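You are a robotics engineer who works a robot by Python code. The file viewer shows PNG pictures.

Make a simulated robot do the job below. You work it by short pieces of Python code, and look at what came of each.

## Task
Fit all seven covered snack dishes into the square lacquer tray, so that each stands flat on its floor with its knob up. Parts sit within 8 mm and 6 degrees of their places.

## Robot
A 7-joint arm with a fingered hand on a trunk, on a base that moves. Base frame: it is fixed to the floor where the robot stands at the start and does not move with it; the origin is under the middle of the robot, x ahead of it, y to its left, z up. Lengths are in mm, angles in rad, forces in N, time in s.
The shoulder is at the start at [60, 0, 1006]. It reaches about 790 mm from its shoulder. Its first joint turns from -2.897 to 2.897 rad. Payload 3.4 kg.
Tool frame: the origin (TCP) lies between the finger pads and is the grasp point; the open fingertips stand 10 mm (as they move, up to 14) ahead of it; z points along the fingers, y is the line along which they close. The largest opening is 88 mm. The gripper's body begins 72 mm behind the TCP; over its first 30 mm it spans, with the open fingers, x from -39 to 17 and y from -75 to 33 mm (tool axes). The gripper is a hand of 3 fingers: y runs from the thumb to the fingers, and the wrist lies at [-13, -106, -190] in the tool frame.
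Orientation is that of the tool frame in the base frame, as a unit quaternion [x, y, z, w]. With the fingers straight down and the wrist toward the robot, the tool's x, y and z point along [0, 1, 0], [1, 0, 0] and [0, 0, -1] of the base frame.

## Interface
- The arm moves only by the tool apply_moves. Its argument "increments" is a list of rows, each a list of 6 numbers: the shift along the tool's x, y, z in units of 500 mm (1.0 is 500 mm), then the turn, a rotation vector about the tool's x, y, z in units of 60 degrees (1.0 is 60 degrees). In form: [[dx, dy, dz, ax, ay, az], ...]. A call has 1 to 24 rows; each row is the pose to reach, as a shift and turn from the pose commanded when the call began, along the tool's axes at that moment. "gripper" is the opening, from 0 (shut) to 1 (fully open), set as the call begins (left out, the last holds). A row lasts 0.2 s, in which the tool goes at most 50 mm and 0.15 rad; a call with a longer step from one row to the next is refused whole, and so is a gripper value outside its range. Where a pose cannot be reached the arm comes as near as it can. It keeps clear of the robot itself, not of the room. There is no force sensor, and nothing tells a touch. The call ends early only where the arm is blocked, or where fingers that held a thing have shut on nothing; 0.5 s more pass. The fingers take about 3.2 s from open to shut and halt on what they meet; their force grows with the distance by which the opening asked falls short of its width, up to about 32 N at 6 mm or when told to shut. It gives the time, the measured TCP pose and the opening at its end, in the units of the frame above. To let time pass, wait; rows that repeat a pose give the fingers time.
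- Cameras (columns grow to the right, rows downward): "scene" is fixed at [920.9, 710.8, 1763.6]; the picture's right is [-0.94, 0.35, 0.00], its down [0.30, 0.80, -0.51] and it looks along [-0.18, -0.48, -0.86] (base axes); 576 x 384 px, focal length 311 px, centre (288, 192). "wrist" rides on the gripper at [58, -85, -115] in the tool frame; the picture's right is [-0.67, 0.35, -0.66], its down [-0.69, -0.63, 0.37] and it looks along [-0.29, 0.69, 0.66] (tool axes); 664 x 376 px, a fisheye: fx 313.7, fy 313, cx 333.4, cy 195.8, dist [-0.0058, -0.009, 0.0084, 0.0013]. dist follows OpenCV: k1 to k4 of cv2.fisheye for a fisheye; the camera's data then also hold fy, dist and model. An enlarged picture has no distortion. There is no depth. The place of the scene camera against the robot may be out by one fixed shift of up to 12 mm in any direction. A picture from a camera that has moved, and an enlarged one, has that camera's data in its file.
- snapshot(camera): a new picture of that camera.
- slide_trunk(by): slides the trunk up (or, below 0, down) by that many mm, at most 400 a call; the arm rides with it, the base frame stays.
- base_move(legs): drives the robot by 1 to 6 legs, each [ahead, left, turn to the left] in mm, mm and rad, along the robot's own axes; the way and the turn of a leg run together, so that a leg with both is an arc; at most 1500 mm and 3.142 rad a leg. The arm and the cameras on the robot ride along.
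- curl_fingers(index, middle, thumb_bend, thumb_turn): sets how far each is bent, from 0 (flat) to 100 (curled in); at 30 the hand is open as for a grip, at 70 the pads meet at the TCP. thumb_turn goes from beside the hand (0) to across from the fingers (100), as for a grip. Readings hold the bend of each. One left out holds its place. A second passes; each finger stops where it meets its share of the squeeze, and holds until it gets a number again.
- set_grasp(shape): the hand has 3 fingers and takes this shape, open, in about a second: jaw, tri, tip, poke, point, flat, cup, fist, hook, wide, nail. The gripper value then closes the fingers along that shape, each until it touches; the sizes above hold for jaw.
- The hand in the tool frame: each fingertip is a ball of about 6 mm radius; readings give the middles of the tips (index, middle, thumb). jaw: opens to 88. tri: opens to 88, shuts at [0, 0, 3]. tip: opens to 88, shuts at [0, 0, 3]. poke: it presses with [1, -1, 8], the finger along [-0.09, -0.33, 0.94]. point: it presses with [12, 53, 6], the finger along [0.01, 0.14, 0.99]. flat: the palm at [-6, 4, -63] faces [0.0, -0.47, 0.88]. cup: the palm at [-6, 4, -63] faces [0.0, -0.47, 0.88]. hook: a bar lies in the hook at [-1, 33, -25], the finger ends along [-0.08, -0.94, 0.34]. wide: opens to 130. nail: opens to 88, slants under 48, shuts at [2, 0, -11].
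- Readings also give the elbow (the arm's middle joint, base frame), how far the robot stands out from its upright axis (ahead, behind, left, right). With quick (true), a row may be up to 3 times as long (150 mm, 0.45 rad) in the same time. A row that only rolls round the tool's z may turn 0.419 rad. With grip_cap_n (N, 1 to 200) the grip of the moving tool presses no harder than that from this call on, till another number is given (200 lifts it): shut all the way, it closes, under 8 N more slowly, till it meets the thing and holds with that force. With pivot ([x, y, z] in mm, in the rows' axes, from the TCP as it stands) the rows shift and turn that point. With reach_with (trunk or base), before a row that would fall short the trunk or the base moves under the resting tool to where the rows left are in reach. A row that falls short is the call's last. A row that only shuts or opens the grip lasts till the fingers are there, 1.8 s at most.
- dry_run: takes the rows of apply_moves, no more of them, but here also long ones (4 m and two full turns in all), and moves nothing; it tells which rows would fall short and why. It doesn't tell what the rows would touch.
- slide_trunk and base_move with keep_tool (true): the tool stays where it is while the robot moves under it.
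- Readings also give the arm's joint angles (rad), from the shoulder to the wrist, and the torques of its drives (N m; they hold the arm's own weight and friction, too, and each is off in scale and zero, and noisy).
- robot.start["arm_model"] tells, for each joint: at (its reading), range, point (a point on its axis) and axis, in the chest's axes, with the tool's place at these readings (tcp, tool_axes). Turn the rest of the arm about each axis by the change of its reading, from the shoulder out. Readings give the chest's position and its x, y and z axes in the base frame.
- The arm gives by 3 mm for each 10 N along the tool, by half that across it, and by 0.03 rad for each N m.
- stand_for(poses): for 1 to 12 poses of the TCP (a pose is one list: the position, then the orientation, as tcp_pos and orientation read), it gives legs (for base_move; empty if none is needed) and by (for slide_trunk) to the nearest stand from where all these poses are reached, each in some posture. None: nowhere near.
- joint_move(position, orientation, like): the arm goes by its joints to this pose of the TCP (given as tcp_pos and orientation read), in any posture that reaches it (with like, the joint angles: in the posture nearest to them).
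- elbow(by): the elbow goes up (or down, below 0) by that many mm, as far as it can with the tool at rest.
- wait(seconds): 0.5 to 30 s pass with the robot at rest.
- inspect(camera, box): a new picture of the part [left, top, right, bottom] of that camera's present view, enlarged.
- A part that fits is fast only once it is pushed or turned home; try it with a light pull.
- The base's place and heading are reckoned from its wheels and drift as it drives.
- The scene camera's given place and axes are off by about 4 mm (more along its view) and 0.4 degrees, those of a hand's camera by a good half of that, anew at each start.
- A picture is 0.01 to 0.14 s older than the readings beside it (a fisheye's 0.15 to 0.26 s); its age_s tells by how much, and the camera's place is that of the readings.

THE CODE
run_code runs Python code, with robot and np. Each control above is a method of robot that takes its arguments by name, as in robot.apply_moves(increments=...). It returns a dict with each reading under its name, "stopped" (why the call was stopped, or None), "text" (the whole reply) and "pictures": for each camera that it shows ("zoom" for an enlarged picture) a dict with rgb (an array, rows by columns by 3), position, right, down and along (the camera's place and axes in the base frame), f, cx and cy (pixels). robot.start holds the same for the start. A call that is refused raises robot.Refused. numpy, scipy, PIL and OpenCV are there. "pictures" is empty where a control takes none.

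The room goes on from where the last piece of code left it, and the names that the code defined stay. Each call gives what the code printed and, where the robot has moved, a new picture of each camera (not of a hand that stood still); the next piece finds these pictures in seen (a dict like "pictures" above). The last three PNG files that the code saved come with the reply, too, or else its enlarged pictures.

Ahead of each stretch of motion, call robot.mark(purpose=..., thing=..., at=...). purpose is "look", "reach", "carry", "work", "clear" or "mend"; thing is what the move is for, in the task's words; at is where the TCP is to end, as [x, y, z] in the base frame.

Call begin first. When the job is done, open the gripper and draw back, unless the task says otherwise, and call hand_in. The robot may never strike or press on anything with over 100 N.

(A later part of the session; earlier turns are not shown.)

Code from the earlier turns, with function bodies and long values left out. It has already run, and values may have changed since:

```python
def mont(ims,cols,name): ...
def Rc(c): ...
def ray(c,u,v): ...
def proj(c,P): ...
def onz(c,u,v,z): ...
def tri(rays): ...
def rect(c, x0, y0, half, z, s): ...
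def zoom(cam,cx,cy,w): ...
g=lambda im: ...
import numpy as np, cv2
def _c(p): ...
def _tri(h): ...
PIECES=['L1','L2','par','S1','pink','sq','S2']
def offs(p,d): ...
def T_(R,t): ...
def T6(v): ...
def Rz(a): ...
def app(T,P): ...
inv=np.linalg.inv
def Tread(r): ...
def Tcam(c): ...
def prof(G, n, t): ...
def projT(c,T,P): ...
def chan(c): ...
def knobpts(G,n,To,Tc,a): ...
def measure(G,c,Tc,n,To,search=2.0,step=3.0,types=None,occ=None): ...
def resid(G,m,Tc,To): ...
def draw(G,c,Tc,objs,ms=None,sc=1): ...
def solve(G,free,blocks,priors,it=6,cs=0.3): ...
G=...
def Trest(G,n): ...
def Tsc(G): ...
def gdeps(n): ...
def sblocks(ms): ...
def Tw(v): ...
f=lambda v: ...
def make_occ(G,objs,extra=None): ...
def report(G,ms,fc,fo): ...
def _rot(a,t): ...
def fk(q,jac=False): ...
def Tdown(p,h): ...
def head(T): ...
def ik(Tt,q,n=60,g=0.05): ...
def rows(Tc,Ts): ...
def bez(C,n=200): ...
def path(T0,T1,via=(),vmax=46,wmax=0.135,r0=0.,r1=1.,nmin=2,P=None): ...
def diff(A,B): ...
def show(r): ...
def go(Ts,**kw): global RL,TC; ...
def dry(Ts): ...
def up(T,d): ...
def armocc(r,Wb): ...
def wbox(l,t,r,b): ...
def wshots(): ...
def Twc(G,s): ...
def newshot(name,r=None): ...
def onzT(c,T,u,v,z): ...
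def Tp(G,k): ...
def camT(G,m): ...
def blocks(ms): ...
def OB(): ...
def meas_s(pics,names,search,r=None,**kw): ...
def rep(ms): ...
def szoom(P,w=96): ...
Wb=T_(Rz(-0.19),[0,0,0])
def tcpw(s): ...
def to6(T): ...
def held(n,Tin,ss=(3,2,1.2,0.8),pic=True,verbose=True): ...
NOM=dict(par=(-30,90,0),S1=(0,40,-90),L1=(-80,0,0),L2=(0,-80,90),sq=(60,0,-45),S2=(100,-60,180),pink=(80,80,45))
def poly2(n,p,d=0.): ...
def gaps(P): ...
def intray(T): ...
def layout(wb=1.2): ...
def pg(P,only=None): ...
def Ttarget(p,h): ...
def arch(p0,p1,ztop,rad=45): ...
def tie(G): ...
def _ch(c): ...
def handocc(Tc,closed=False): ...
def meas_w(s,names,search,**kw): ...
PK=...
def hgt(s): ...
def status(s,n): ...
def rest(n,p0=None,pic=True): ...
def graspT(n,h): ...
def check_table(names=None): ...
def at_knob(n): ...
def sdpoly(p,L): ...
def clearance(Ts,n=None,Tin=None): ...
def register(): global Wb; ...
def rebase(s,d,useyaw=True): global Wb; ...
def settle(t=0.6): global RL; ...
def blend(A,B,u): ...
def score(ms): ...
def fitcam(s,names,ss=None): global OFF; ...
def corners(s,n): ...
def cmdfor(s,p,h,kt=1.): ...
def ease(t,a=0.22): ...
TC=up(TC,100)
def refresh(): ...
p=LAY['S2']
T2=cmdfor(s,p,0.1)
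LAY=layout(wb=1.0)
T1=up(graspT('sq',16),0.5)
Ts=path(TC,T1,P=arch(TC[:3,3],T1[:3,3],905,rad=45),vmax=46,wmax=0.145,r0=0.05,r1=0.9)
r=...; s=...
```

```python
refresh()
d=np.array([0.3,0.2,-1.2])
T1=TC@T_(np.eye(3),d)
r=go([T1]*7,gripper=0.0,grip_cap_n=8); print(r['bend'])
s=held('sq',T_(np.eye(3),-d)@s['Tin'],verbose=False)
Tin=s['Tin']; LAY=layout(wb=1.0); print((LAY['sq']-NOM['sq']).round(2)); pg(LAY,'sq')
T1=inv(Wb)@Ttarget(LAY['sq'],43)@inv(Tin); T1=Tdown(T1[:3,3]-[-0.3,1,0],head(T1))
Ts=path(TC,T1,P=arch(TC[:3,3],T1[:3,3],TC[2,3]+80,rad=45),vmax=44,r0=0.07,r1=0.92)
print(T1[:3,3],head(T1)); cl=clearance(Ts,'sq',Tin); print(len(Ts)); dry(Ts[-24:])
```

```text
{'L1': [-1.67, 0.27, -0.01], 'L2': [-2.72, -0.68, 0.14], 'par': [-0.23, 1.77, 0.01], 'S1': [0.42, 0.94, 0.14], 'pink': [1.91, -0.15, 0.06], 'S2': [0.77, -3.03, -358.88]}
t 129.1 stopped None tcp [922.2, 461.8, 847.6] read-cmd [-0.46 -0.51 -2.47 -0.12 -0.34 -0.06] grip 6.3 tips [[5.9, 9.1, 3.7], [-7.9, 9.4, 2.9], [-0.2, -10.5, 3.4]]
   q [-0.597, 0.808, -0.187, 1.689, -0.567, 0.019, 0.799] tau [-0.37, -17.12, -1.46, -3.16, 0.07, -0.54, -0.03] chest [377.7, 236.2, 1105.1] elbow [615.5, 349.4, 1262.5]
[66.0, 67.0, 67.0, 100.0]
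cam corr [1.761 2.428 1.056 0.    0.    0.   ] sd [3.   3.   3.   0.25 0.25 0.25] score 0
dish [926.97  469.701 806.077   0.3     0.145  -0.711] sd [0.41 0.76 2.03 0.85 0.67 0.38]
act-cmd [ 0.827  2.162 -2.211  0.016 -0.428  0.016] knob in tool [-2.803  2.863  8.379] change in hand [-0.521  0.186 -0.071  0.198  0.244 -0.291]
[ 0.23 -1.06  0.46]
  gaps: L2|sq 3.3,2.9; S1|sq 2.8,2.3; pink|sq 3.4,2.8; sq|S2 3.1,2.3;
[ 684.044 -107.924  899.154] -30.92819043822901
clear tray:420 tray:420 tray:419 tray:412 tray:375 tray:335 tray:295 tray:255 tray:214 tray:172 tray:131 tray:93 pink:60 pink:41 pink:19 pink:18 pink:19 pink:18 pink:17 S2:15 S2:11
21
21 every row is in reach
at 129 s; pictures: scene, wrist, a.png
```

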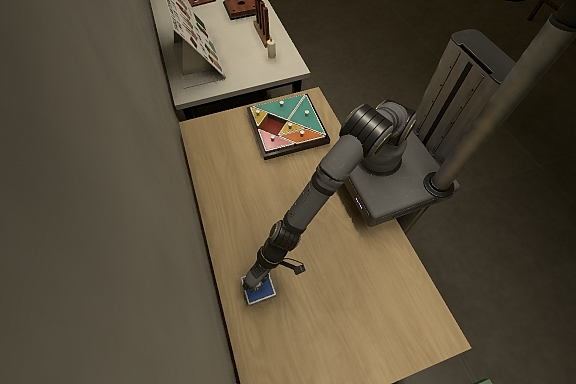

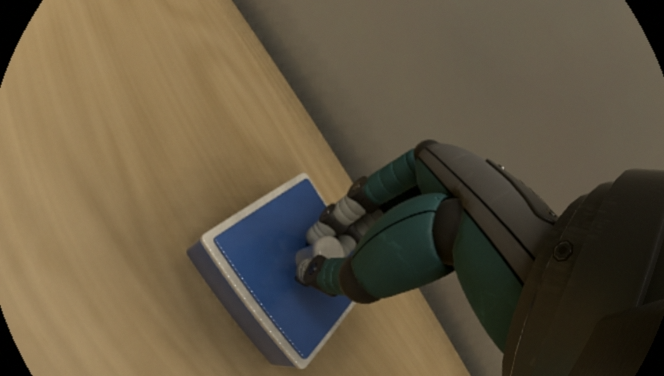

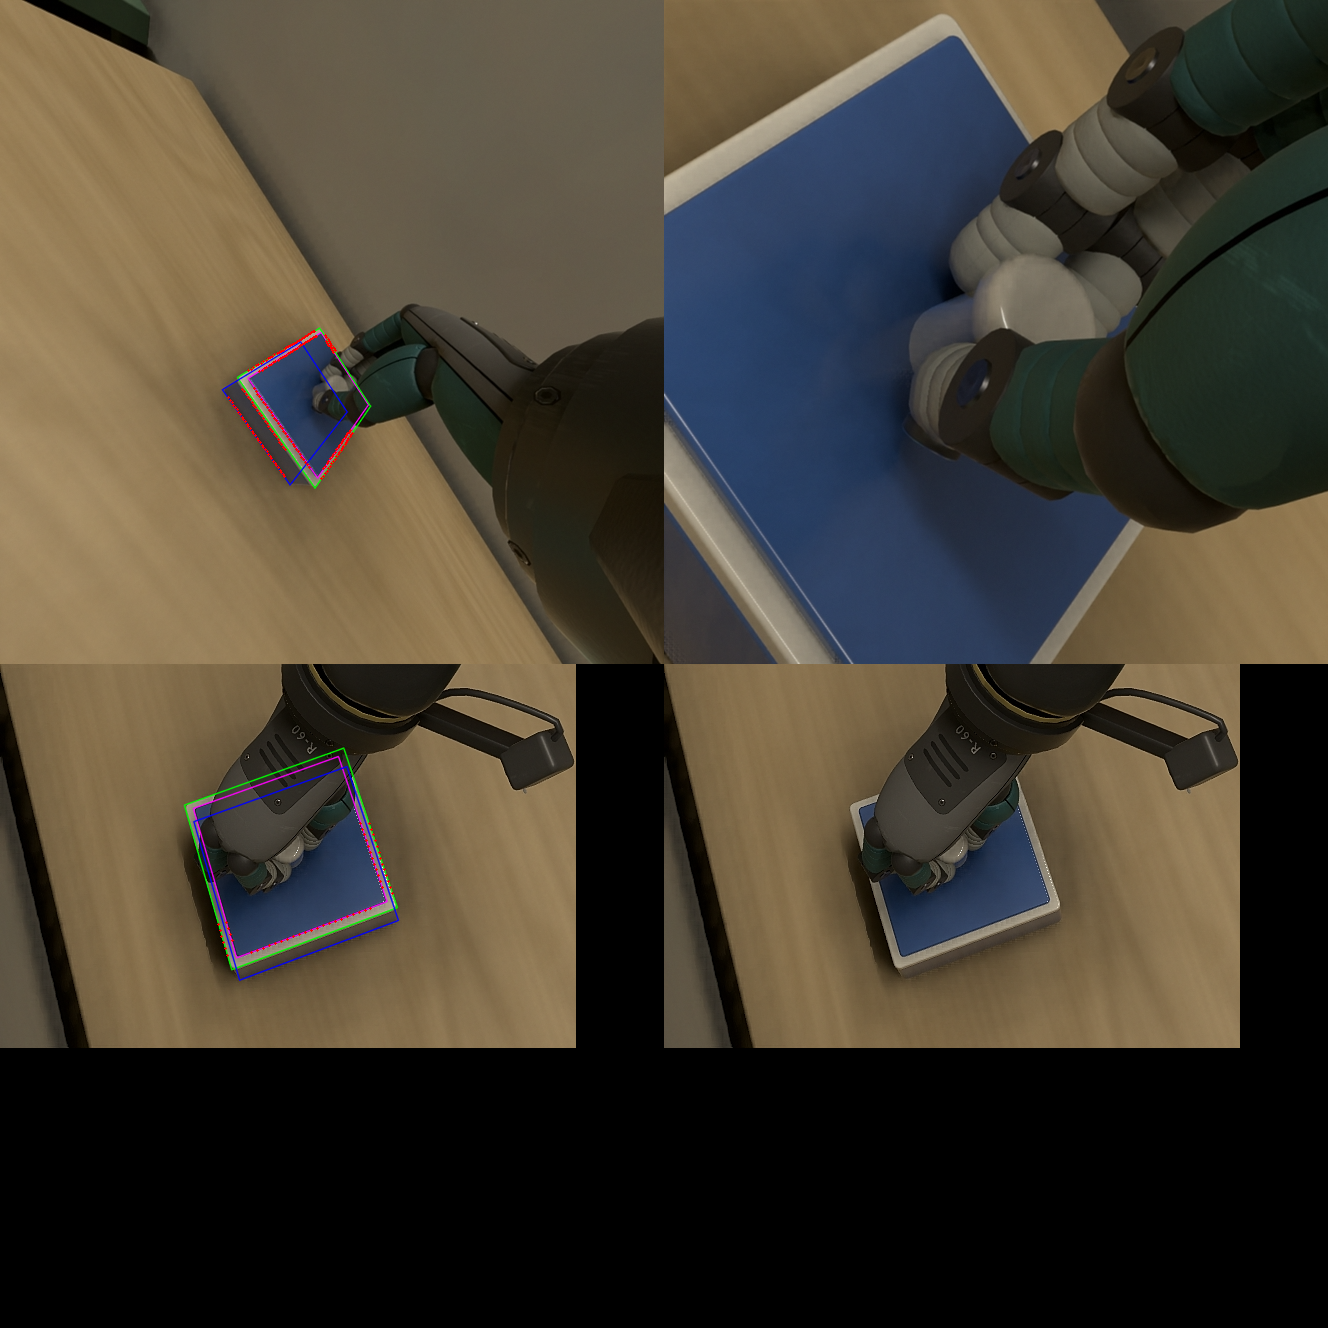

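```python
robot.mark(purpose='carry',thing='blue square snack dish',at=(T1[:3,3]-[0,0,43]).tolist())
r=go(Ts); settle(0.5); OFF=np.array([-0.3,1,0.])
s=held('sq',Tin,ss=(6,5,4,3,2,1.2,0.8)); status(s,'sq'); print(corners(s,'sq')); check_table(['tray','L2','S1','pink','S2'])
```

```text
t 134.5 stopped None tcp [682.2, -110.6, 900.5] read-cmd [-1.84 -2.68  1.35 -0.4  -0.23  0.01] grip 5.4 tips [[5.9, 9.1, 3.7], [-7.9, 9.4, 2.9], [0.3, -10.3, 2.7]]
   q [0.459, 0.524, -0.714, 2.15, -1.436, -0.606, 1.161] tau [-0.63, -12.95, -2.67, -2.51, 0.63, -0.32, -0.04] chest [378.2, 234.7, 1105.9] elbow [565.7, 147.5, 1318.6]
t 135.0 [66.0, 68.0, 67.0, 100.0] 5.4
cam corr [ 1.547  4.477  0.47  -0.096  0.012  0.003] sd [0.45 0.29 0.27 0.09 0.12 0.06] score 566

  L1: knob -1(2)-0.43 | lb 2(48)+0.21 | lf 0(25)+0.15 | rb 2(55)-0.06 | 
  L2: knob -1(32)-0.07 | lb 1(65)+0.64 | lf 0(52)+0.14 | rb 1(73)-0.67 | 
  S1: knob -1(9)+0.20 | lb 0(32)+0.10 2(23)-0.12 | lf 1(46)+0.15 | rb 0(34)-0.08 2(27)-0.07 | rf 1(41)+0.18 | 
  par: knob -1(17)+0.02 | lb 1(45)+0.12 2(24)+0.12 3(4)-0.09 | rb 1(55)-0.02 2(29)-0.09 3(2)+0.13 | 
  pink: knob -1(30)+0.04 | lb 0(30)+0.04 2(61)+0.15 | lf 1(69)-0.36 | rb 0(35)-0.14 2(74)-0.05 | rf 1(24)-0.39 | 
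  sq: bot 3(7)+0.45 | lb 0(54)+0.11 1(20)+0.02 2(86)+0.04 | lf 3(77)+0.07 | rb 0(61)-0.00 1(25)-0.03 2(93)-0.08 | rf 3(56)-0.14 | 
  tray: out 1(93)-0.13 2(39)-0.02 | 

  sq: bot 3(1)+0.91 | knob -1(5)-0.16 | lb 0(12)-0.03 1(12)+0.01 | lf 2(21)-0.02 3(21)+0.22 | rb 0(14)-0.29 1(14)+0.21 | rf 2(23)+0.01 3(11)+0.36 | 
dish [ 680.121 -101.465  860.016    0.909    1.902  -48.368] sd [0.14 0.27 0.21 0.31 0.23 0.22]
act-cmd [-0.458  1.801  2.053 -0.234 -0.239  0.001] knob in tool [-3.146  2.659  7.809] change in hand [-0.754 -1.633 -0.604  1.951 -0.578  0.702]
off target [-1.96  1.23 -0.71] height 45.63 tilt [0.909 1.902]
  gaps: L2|sq 2.3,2.8; S1|sq 0.0,0.6; pink|sq 3.4,3.8; sq|S2 5.9,4.0;
[[  2.714   0.402  47.519]
 [ 58.014 -55.408  44.853]
 [113.824  -0.055  43.732]
 [ 58.524  55.756  46.398]]
tray moved [ 0.01 -0.05  0.01] good edges 154 of 154
L2 moved [ 0.13 -0.   -0.03] good edges 67 of 67
S1 moved [ 0.06 -0.1  -0.04] good edges 91 of 110
pink moved [-0.01 -0.1  -0.05] good edges 222 of 223
S2 moved [-0.    0.04 -0.08] good edges 76 of 85
at 135 s; pictures: scene, wrist, a.png
```

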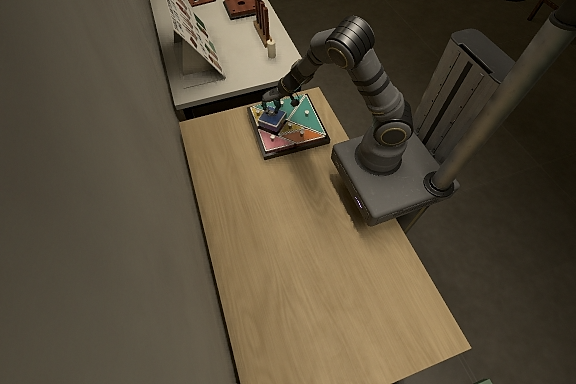

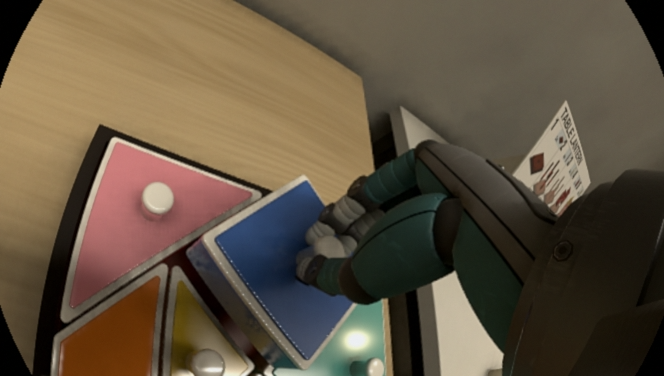

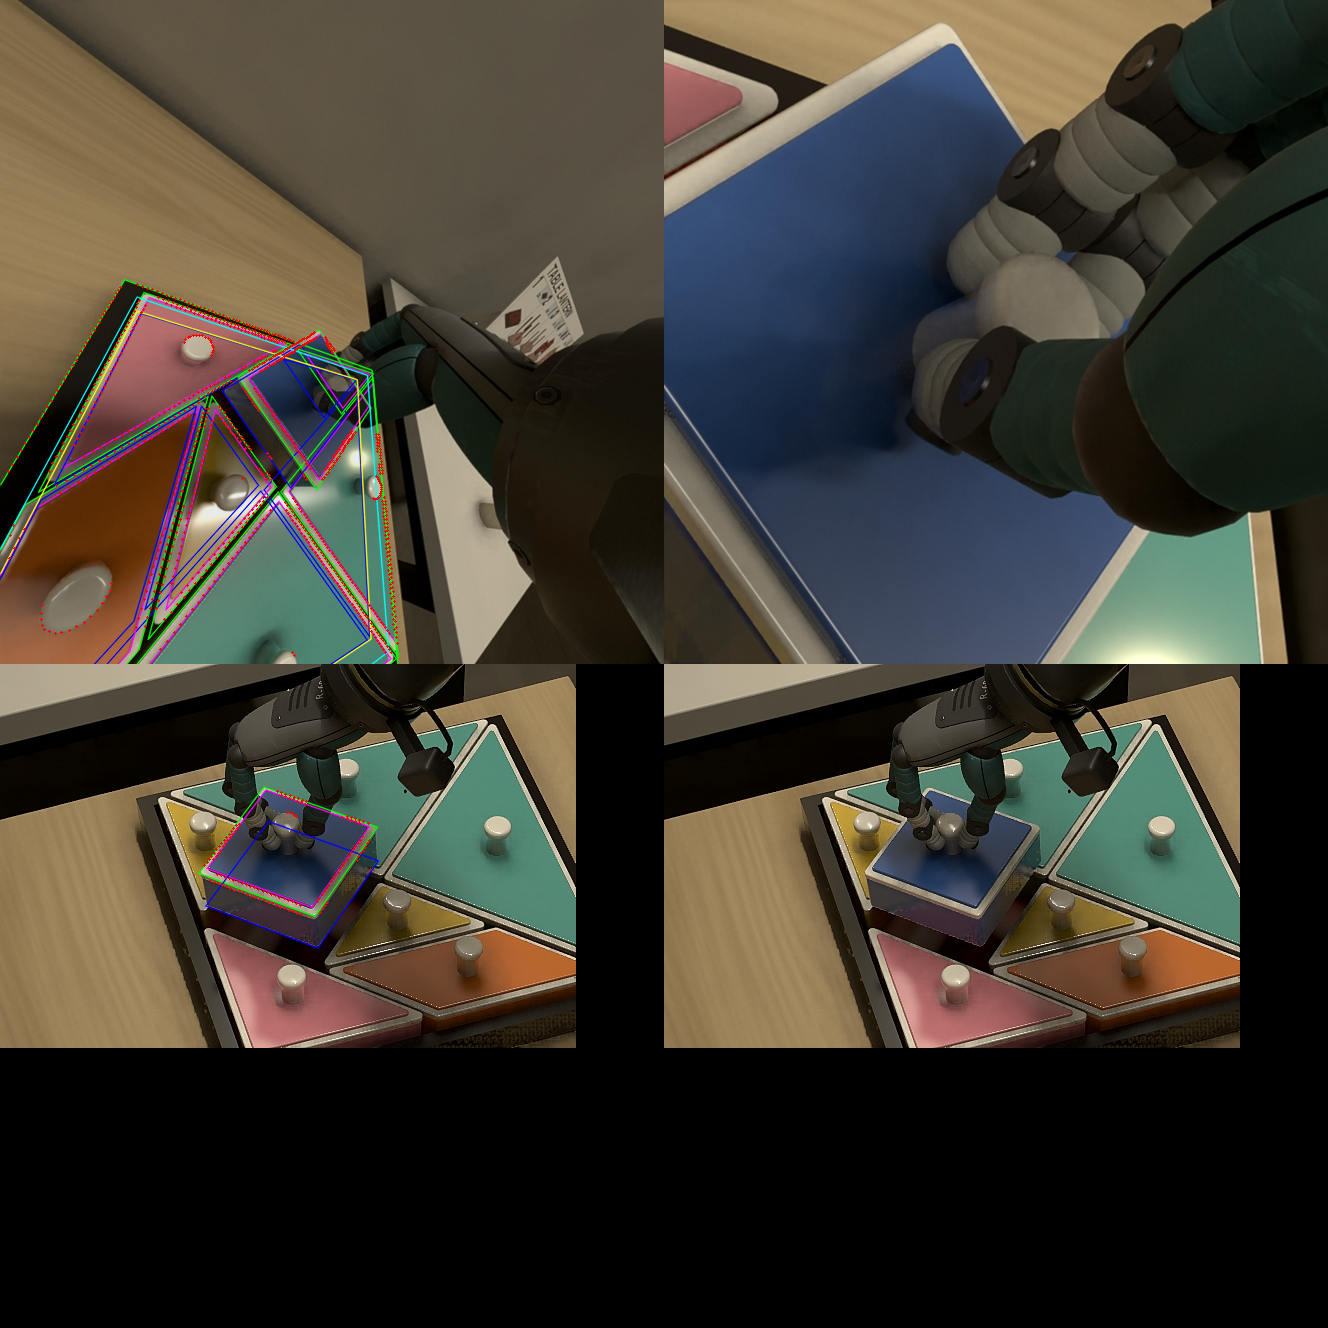

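```python
p=LAY['sq']
T1=cmdfor(s,p,36)
Ts=[blend(TC,T1,u) for u in (0.25,0.65,1)]+[cmdfor(s,p,33)]
r=go(Ts); settle(0.5)
s=held('sq',s['Tin'],verbose=False); status(s,'sq'); print(corners(s,'sq'))
```

```text
t 136.2 stopped None tcp [681.3, -109.9, 885.7] read-cmd [-3.03 -1.39 -0.81 -0.07 -0.35 -0.13] grip 5.4 tips [[5.9, 9.1, 3.7], [-7.9, 9.4, 2.9], [0.3, -10.3, 2.7]]
   q [0.497, 0.578, -0.686, 2.161, -1.297, -0.66, 1.019] tau [-0.19, -12.23, -2.42, -2.6, 0.67, -0.61, -0.05] chest [378.2, 234.6, 1105.9] elbow [572.2, 138.0, 1310.1]
t 136.7 [66.0, 68.0, 67.0, 100.0] 5.4
cam corr [ 2.24   3.372  0.181 -0.003  0.137 -0.019] sd [0.4  0.26 0.27 0.09 0.12 0.06] score 545
dish [ 681.143 -102.31   844.572    0.274    0.128  -47.856] sd [0.14 0.25 0.2  0.31 0.24 0.22]
act-cmd [-1.261  2.059 -0.869 -0.064 -0.201 -0.169] knob in tool [-3.14   2.601  7.736] change in hand [ 0.041 -0.153 -0.077  0.13   0.045  0.035]
off target [-0.9   0.45 -0.2 ] height 30.18 tilt [0.274 0.128]
  gaps: L2|sq 2.9,2.7; S1|sq 1.7,1.5; pink|sq 3.6,3.3; sq|S2 4.2,3.1;
[[  3.748  -0.869  30.318]
 [ 59.59  -56.2    29.921]
 [114.922  -0.358  30.043]
 [ 59.08   54.973  30.44 ]]
at 137 s; pictures: scene, wrist, a.png
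```

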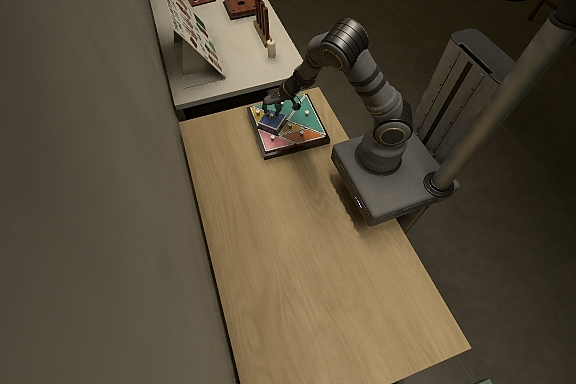

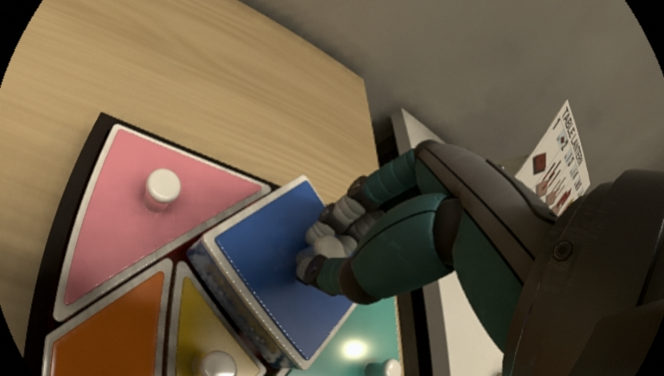

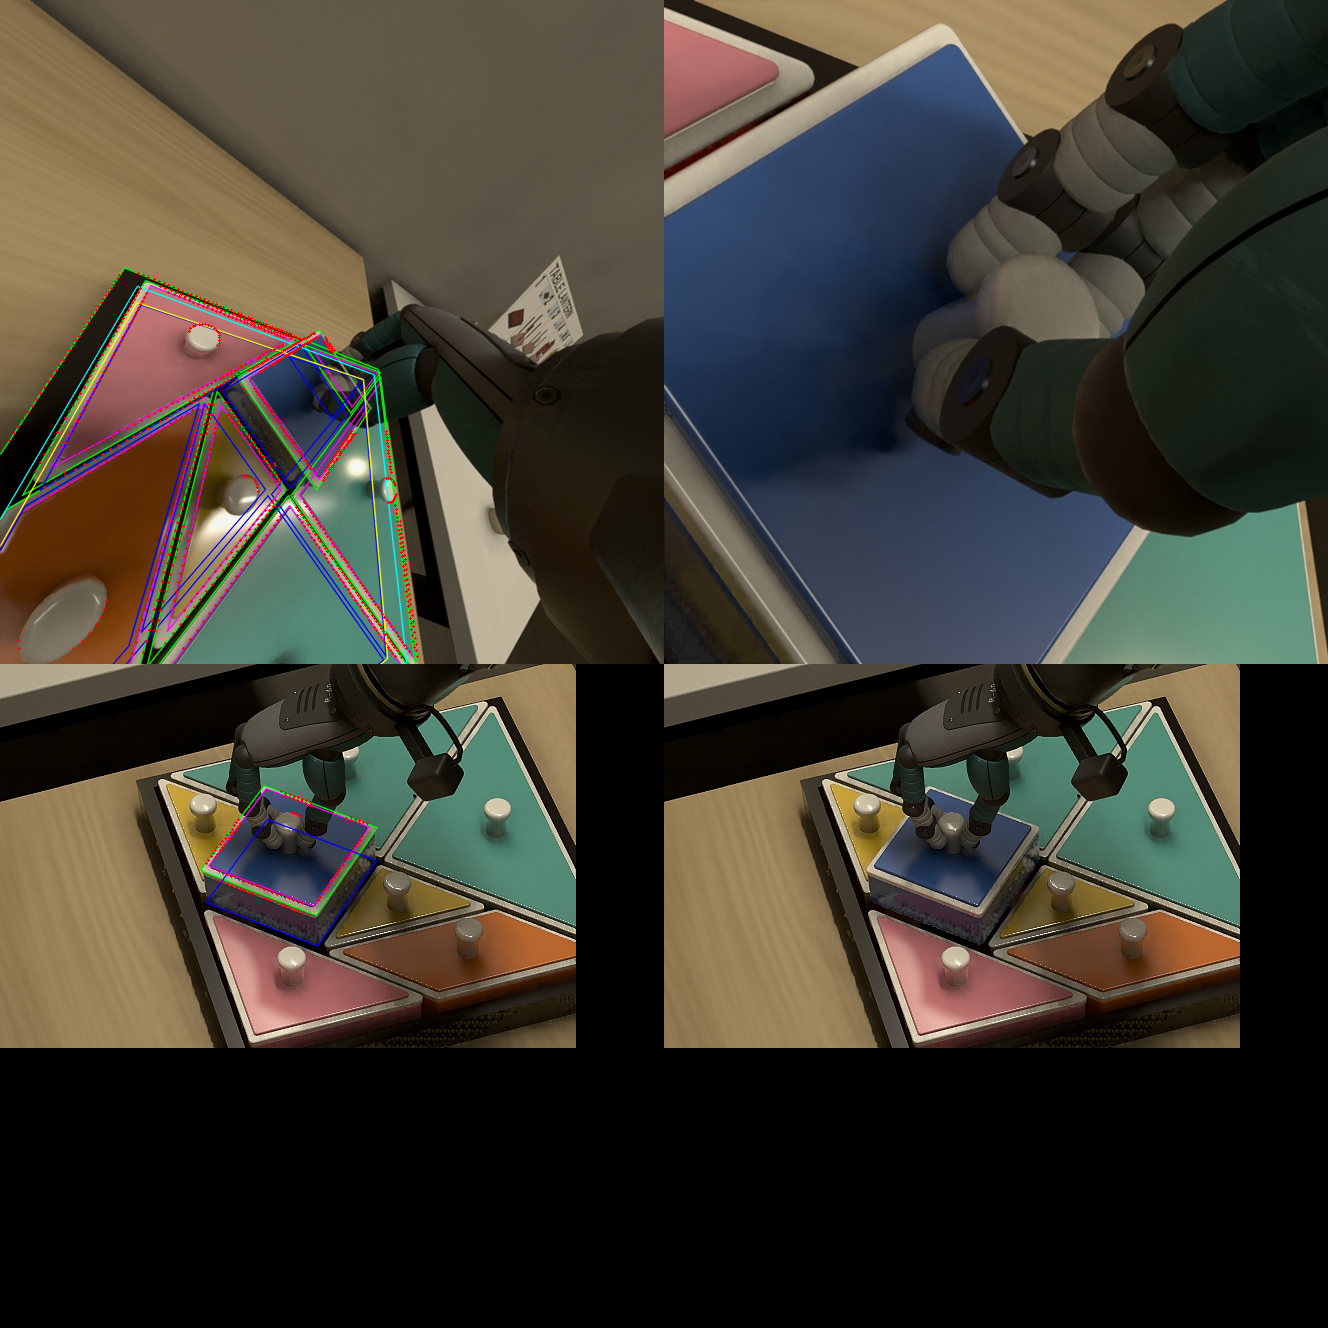

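```python
Ts=[cmdfor(s,p,h) for h in (28,24,19,13.5,8.5,4.5,1.8,0.5)]
if dry(Ts):
    r=go(Ts); settle(0.5)
    s=held('sq',s['Tin'],verbose=False); status(s,'sq'); print(corners(s,'sq'))
```

```text
8 every row is in reach
t 138.6 stopped None tcp [684.4, -112.0, 855.3] read-cmd [-0.68 -3.24 -1.52 -0.15 -0.29  0.02] grip 5.7 tips [[5.9, 9.1, 3.7], [-9.8, 9.1, 3.3], [0.4, -10.1, 2.5]]
   q [0.527, 0.686, -0.644, 2.14, -1.154, -0.703, 0.901] tau [-0.14, -13.38, -2.56, -2.37, 0.65, -0.71, -0.06] chest [378.2, 234.6, 1105.9] elbow [589.5, 122.2, 1291.4]
t 139.1 [67.0, 67.0, 67.0, 100.0] 5.7
cam corr [ 0.342  4.696  0.856 -0.016 -0.028 -0.003] sd [0.32 0.26 0.24 0.1  0.1  0.06] score 492
dish [ 682.944 -102.925  815.305    0.882    0.024  -46.117] sd [0.15 0.26 0.21 0.32 0.24 0.24]
act-cmd [-0.258  1.407 -0.658 -0.191 -0.331  0.002] knob in tool [-3.275  2.587  7.562] change in hand [ 0.448 -0.483 -0.201  0.633  0.864 -1.332]
off target [ 0.93 -0.07  1.54] height 0.91 tilt [0.882 0.024]
  gaps: L2|sq 4.9,2.4; S1|sq 4.5,2.0; pink|sq 3.8,1.2; sq|S2 1.4,2.6;
[[  5.614  -3.072   0.953]
 [ 63.109 -56.678   0.059]
 [116.721   0.812   0.874]
 [ 59.226  54.417   1.769]]
at 139 s; pictures: scene, wrist, a.png
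```

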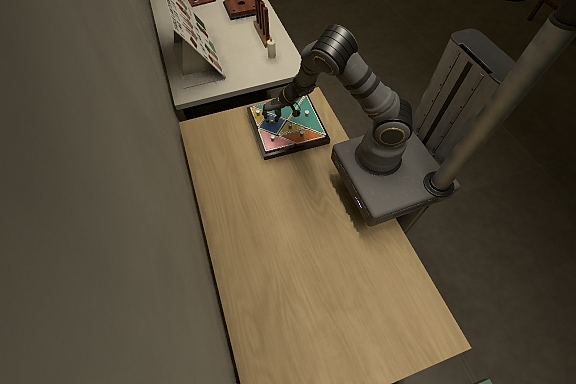

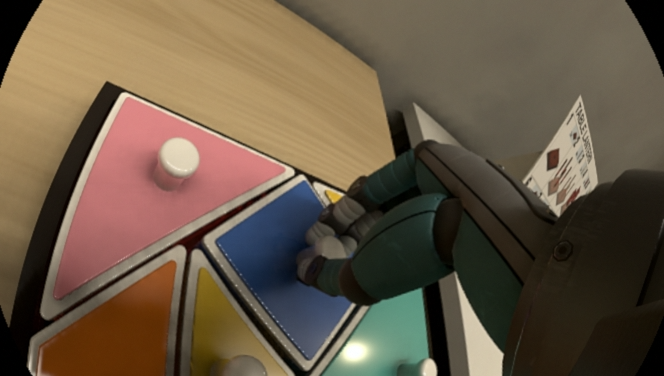

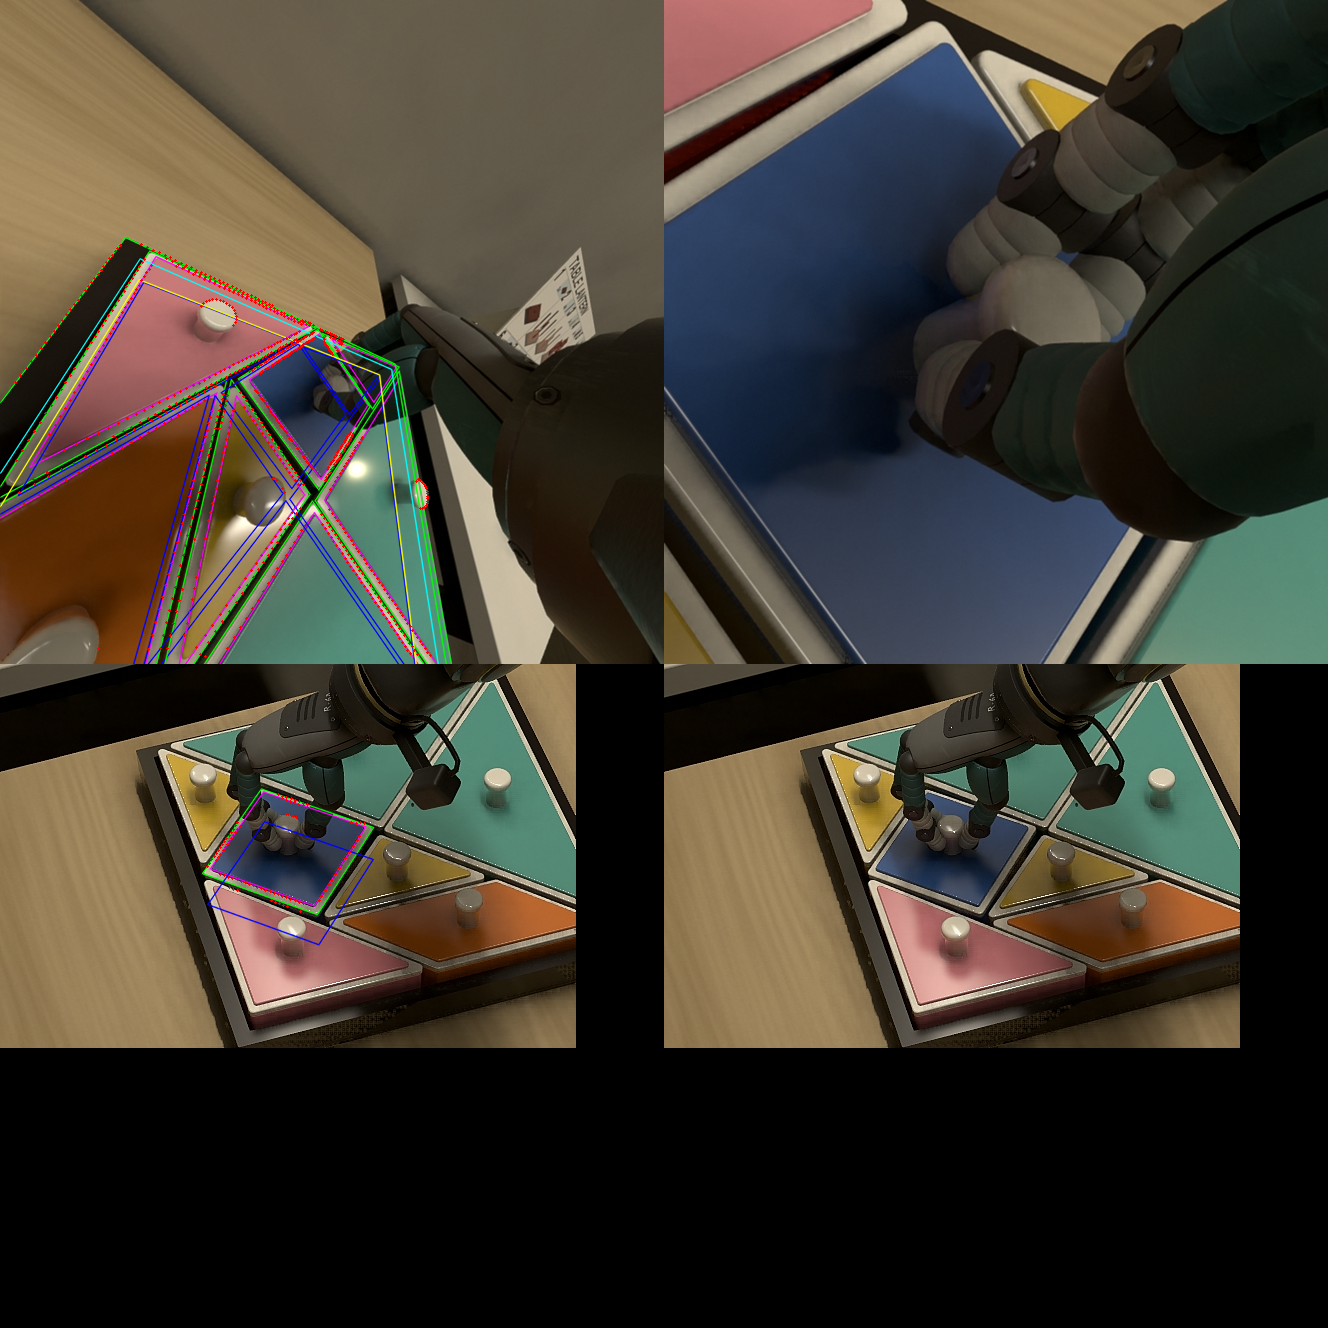

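```python
T2=Tdown(TC[:3,3]+[0,-10,140],head(TC))
robot.mark(purpose='clear',thing='blue square snack dish',at=T2[:3,3].tolist())
r=go([TC],gripper=0.38)
if r['grip_width']>26 and r['stopped'] is None:
    Ts=path(TC,T2,via=[TC[:3,3]+[0,0,80]],vmax=28,r0=0.2)
    if dry(Ts):
        r=go(Ts,gripper=0.8); settle(0.6)
        s=rest('sq')
        # free 6-DOF fit of every dish, to see that each stands flat
        for n in PIECES:
            key='chk_'+n; G[key]=to6(Tp(G,PK[n])); ms=[dict(m,pk=key) for m in s['ms']+s['mz'] if m['n']==n]
            sd=solve(G,[key],blocks(ms),{key:(G[key].copy(),5.)},cs=0.3)
            print(n,'height over floor %.2f'%(G[key][2]-G['zt'][0]-G['tg'][4]),'tilt',G[key][3:5].round(2),'sd',sd[key][2:5].round(2))
        rep(s['mz'])
```

```text
t 140.4 stopped None tcp [682.3, -109.6, 855.9] read-cmd [-2.78 -0.84 -0.92 -0.2  -0.44  0.02] grip 31.9 tips [[5.2, 22.0, 3.1], [-9.5, 22.6, 2.9], [-1.3, -24.3, 2.8]]
   q [0.527, 0.684, -0.644, 2.143, -1.15, -0.703, 0.897] tau [-0.45, -12.53, -2.65, -1.91, 0.4, -0.46, -0.02] chest [378.2, 234.7, 1105.9] elbow [589.5, 122.2, 1291.4]
7 every row is in reach
t 142.5 stopped None tcp [681.5, -121.3, 995.4] read-cmd [-3.58 -2.54 -1.42 -0.01 -0.67  0.12] grip 71.4 tips [[4.0, 41.0, 3.1], [-9.2, 41.3, 2.9], [-0.2, -41.7, 3.1]]
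   q [0.304, 0.291, -0.911, 2.066, -1.977, -0.642, 1.644] tau [-0.81, -8.76, -2.04, -3.39, 0.4, -0.18, 0.04] chest [378.0, 234.8, 1105.4] elbow [519.2, 182.0, 1347.7]
t 143.1 [38.0, 38.0, 37.0, 98.0] 71.4
cam corr [ 1.821  4.883  0.793 -0.006  0.098 -0.013] sd [0.5  0.48 0.28 0.1  0.09 0.04] score 703
tray moved [ 0.014 -0.019  0.017] act-cmd [-1.845  2.339 -0.49  -0.026 -0.606  0.11 ]
L1 from nominal [-1.68  0.31 -0.03] moved [ 0.01 -0.   -0.01] sd [0.07 0.11 0.05]
L2 from nominal [-2.82 -0.65  0.14] moved [-0.06  0.02  0.02] sd [0.14 0.08 0.08]
par from nominal [-0.22  1.78 -0.04] moved [-0.   -0.02 -0.03] sd [0.15 0.09 0.1 ]
S1 from nominal [0.48 0.96 0.15] moved [ 0.07 -0.01  0.03] sd [0.13 0.1  0.2 ]
pink from nominal [ 1.88 -0.13  0.01] moved [-0.04  0.03 -0.03] sd [0.11 0.11 0.1 ]
sq from nominal [ 1.1  -0.67  2.34] moved [-0.03  0.46  0.35] sd [0.09 0.1  0.18]
S2 from nominal [ 0.67 -3.    1.05] moved [-0.07  0.05 -0.06] sd [0.11 0.17 0.22]
  gaps: L1|L2 1.4,0.9; L1|par 3.3,3.3; L1|S1 3.3,3.1; L1|tray 0.1,-0.0; L2|sq 5.4,2.5; L2|S2 2.7,1.5; L2|tray 0.8,1.4; par|S1 2.2,1.9; par|pink 1.4,1.4; par|tray -0.0,-0.1; S1|sq 4.3,1.4; pink|sq 3.8,0.6; pink|tray 1.9,1.9; pink|tray -0.1,-0.1; sq|S2 1.4,3.1; S2|tray 0.1,2.1;
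L1 height over floor 0.04 tilt [0.2 0.1] sd [0.35 0.15 0.25]
L2 height over floor -0.24 tilt [ 0.05 -0.11] sd [0.36 0.19 0.23]
par height over floor 0.02 tilt [-0.05  0.24] sd [0.19 0.33 0.23]
S1 height over floor 0.09 tilt [-0.4   0.03] sd [0.27 0.5  0.4 ]
pink height over floor 0.06 tilt [ 0.11 -0.05] sd [0.15 0.23 0.31]
sq height over floor -0.05 tilt [0.44 0.22] sd [0.22 0.24 0.24]
S2 height over floor -0.17 tilt [-0.03 -0.29] sd [0.31 0.38 0.47]

  L1: knob -1(17)-0.23 | lb 1(68)+0.27 2(47)+0.14 | lf 0(47)+0.12 | rb 1(74)-0.07 2(51)-0.04 | rf 0(4)-0.74 | 
  L2: knob -1(17)-0.10 | lb 1(68)+0.27 | lf 0(47)+0.09 2(47)+0.02 | rb 1(74)-0.08 | 
  S1: knob -1(16)+0.27 | lb 0(19)-0.03 2(13)+0.04 | lf 1(28)-0.03 | rb 0(23)-0.00 2(17)-0.08 | 
  S2: knob -1(15)+0.17 | lb 0(12)+0.12 | lf 1(28)-0.29 2(18)+0.04 | rb 0(16)-0.06 | rf 1(25)+0.14 2(6)+1.10 | 
  par: knob -1(13)+0.17 | lb 0(20)+0.07 1(25)+0.08 | lf 2(19)-0.04 3(31)-0.03 | rb 0(23)-0.09 1(30)-0.01 | rf 3(35)+0.06 | 
  pink: knob -1(13)+0.45 | lb 1(39)-0.06 | lf 0(30)-0.06 2(30)-0.25 | rb 1(46)+0.02 | rf 0(30)+0.17 2(27)-0.01 | 
  sq: knob -1(17)-0.17 | lb 0(21)+0.17 1(21)+0.15 | lf 2(21)+0.07 3(21)+0.27 | rb 0(24)-0.07 1(24)-0.02 | rf 2(2)-0.85 | 
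  tray: cb 1(2)+0.51 | inn 2(76)-0.02 | out 0(3)-0.04 1(7)+0.02 3(85)-0.00 |
at 143 s; pictures: scene, wrist, a.png
```

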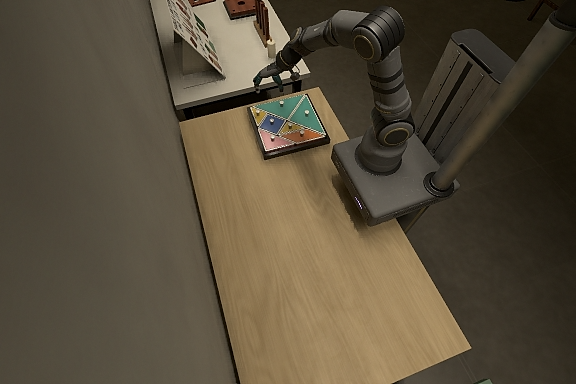

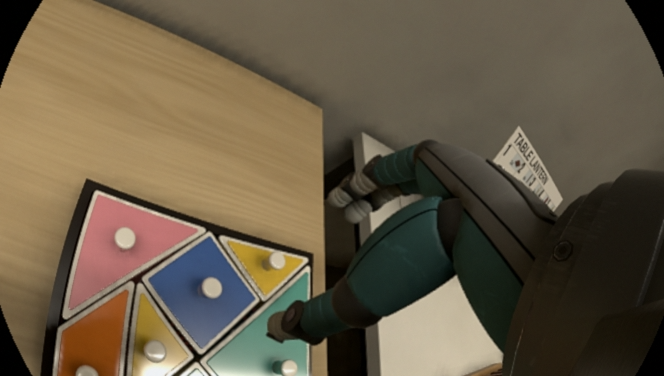

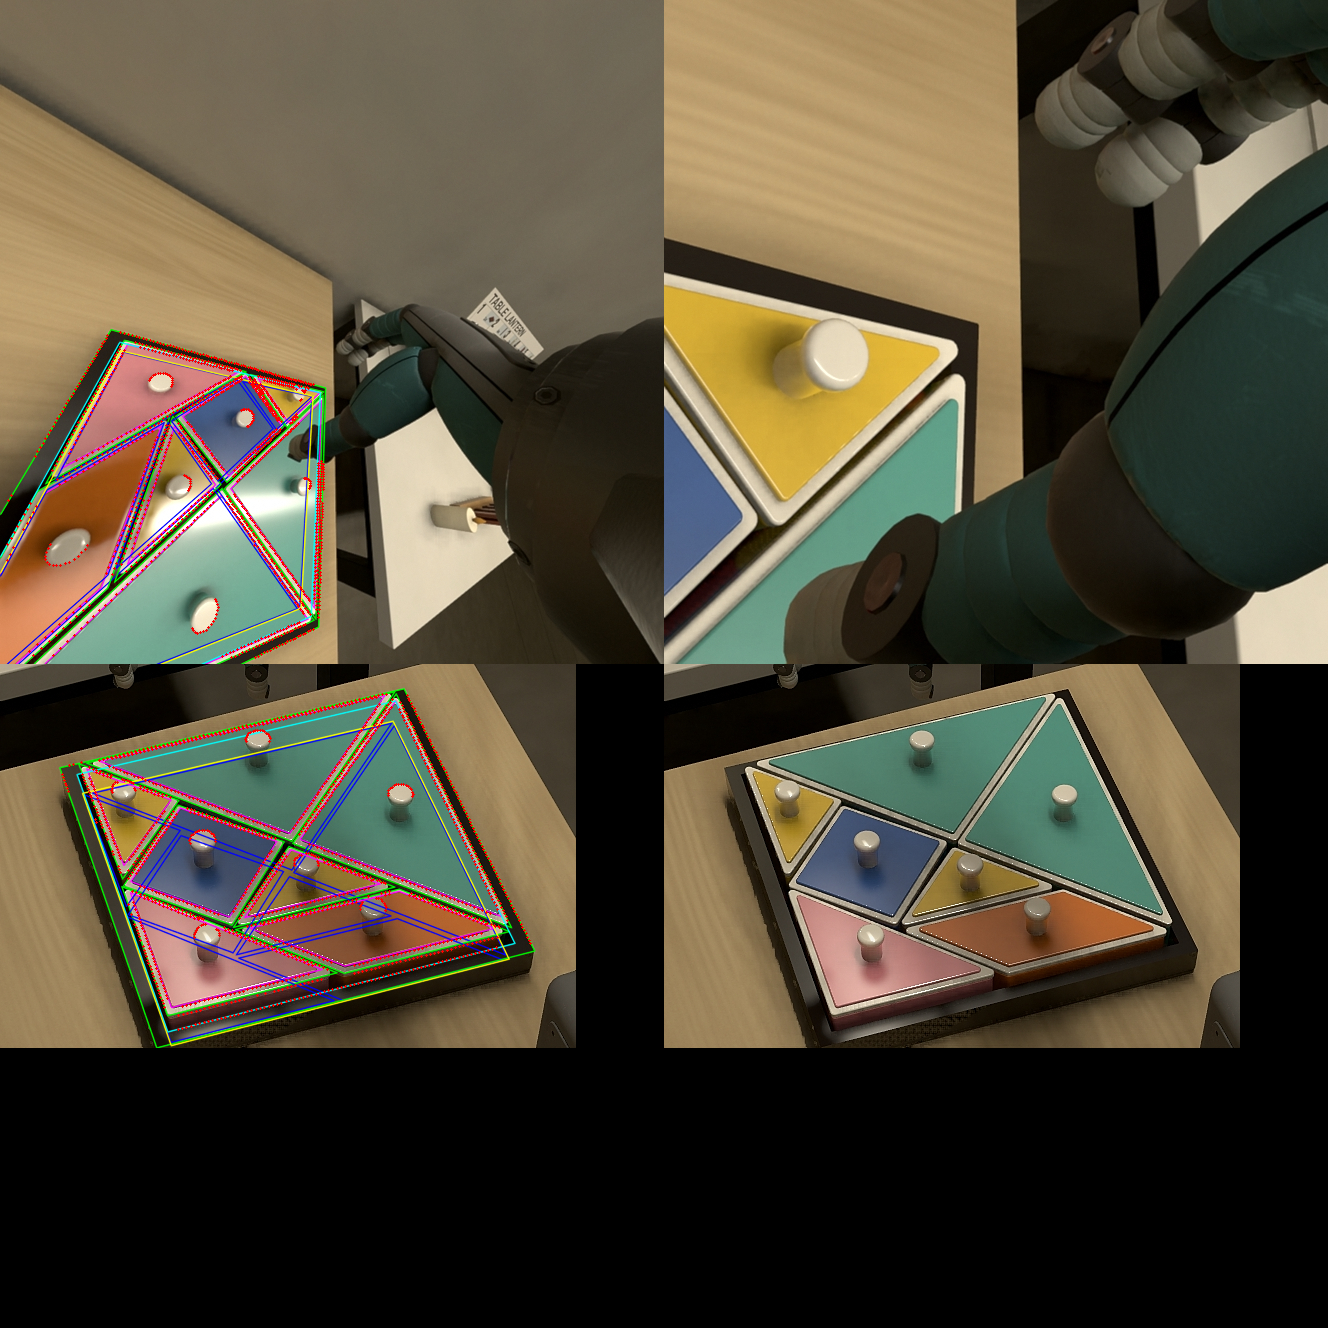

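Request:
hand_in()

```text
Handed in.
```

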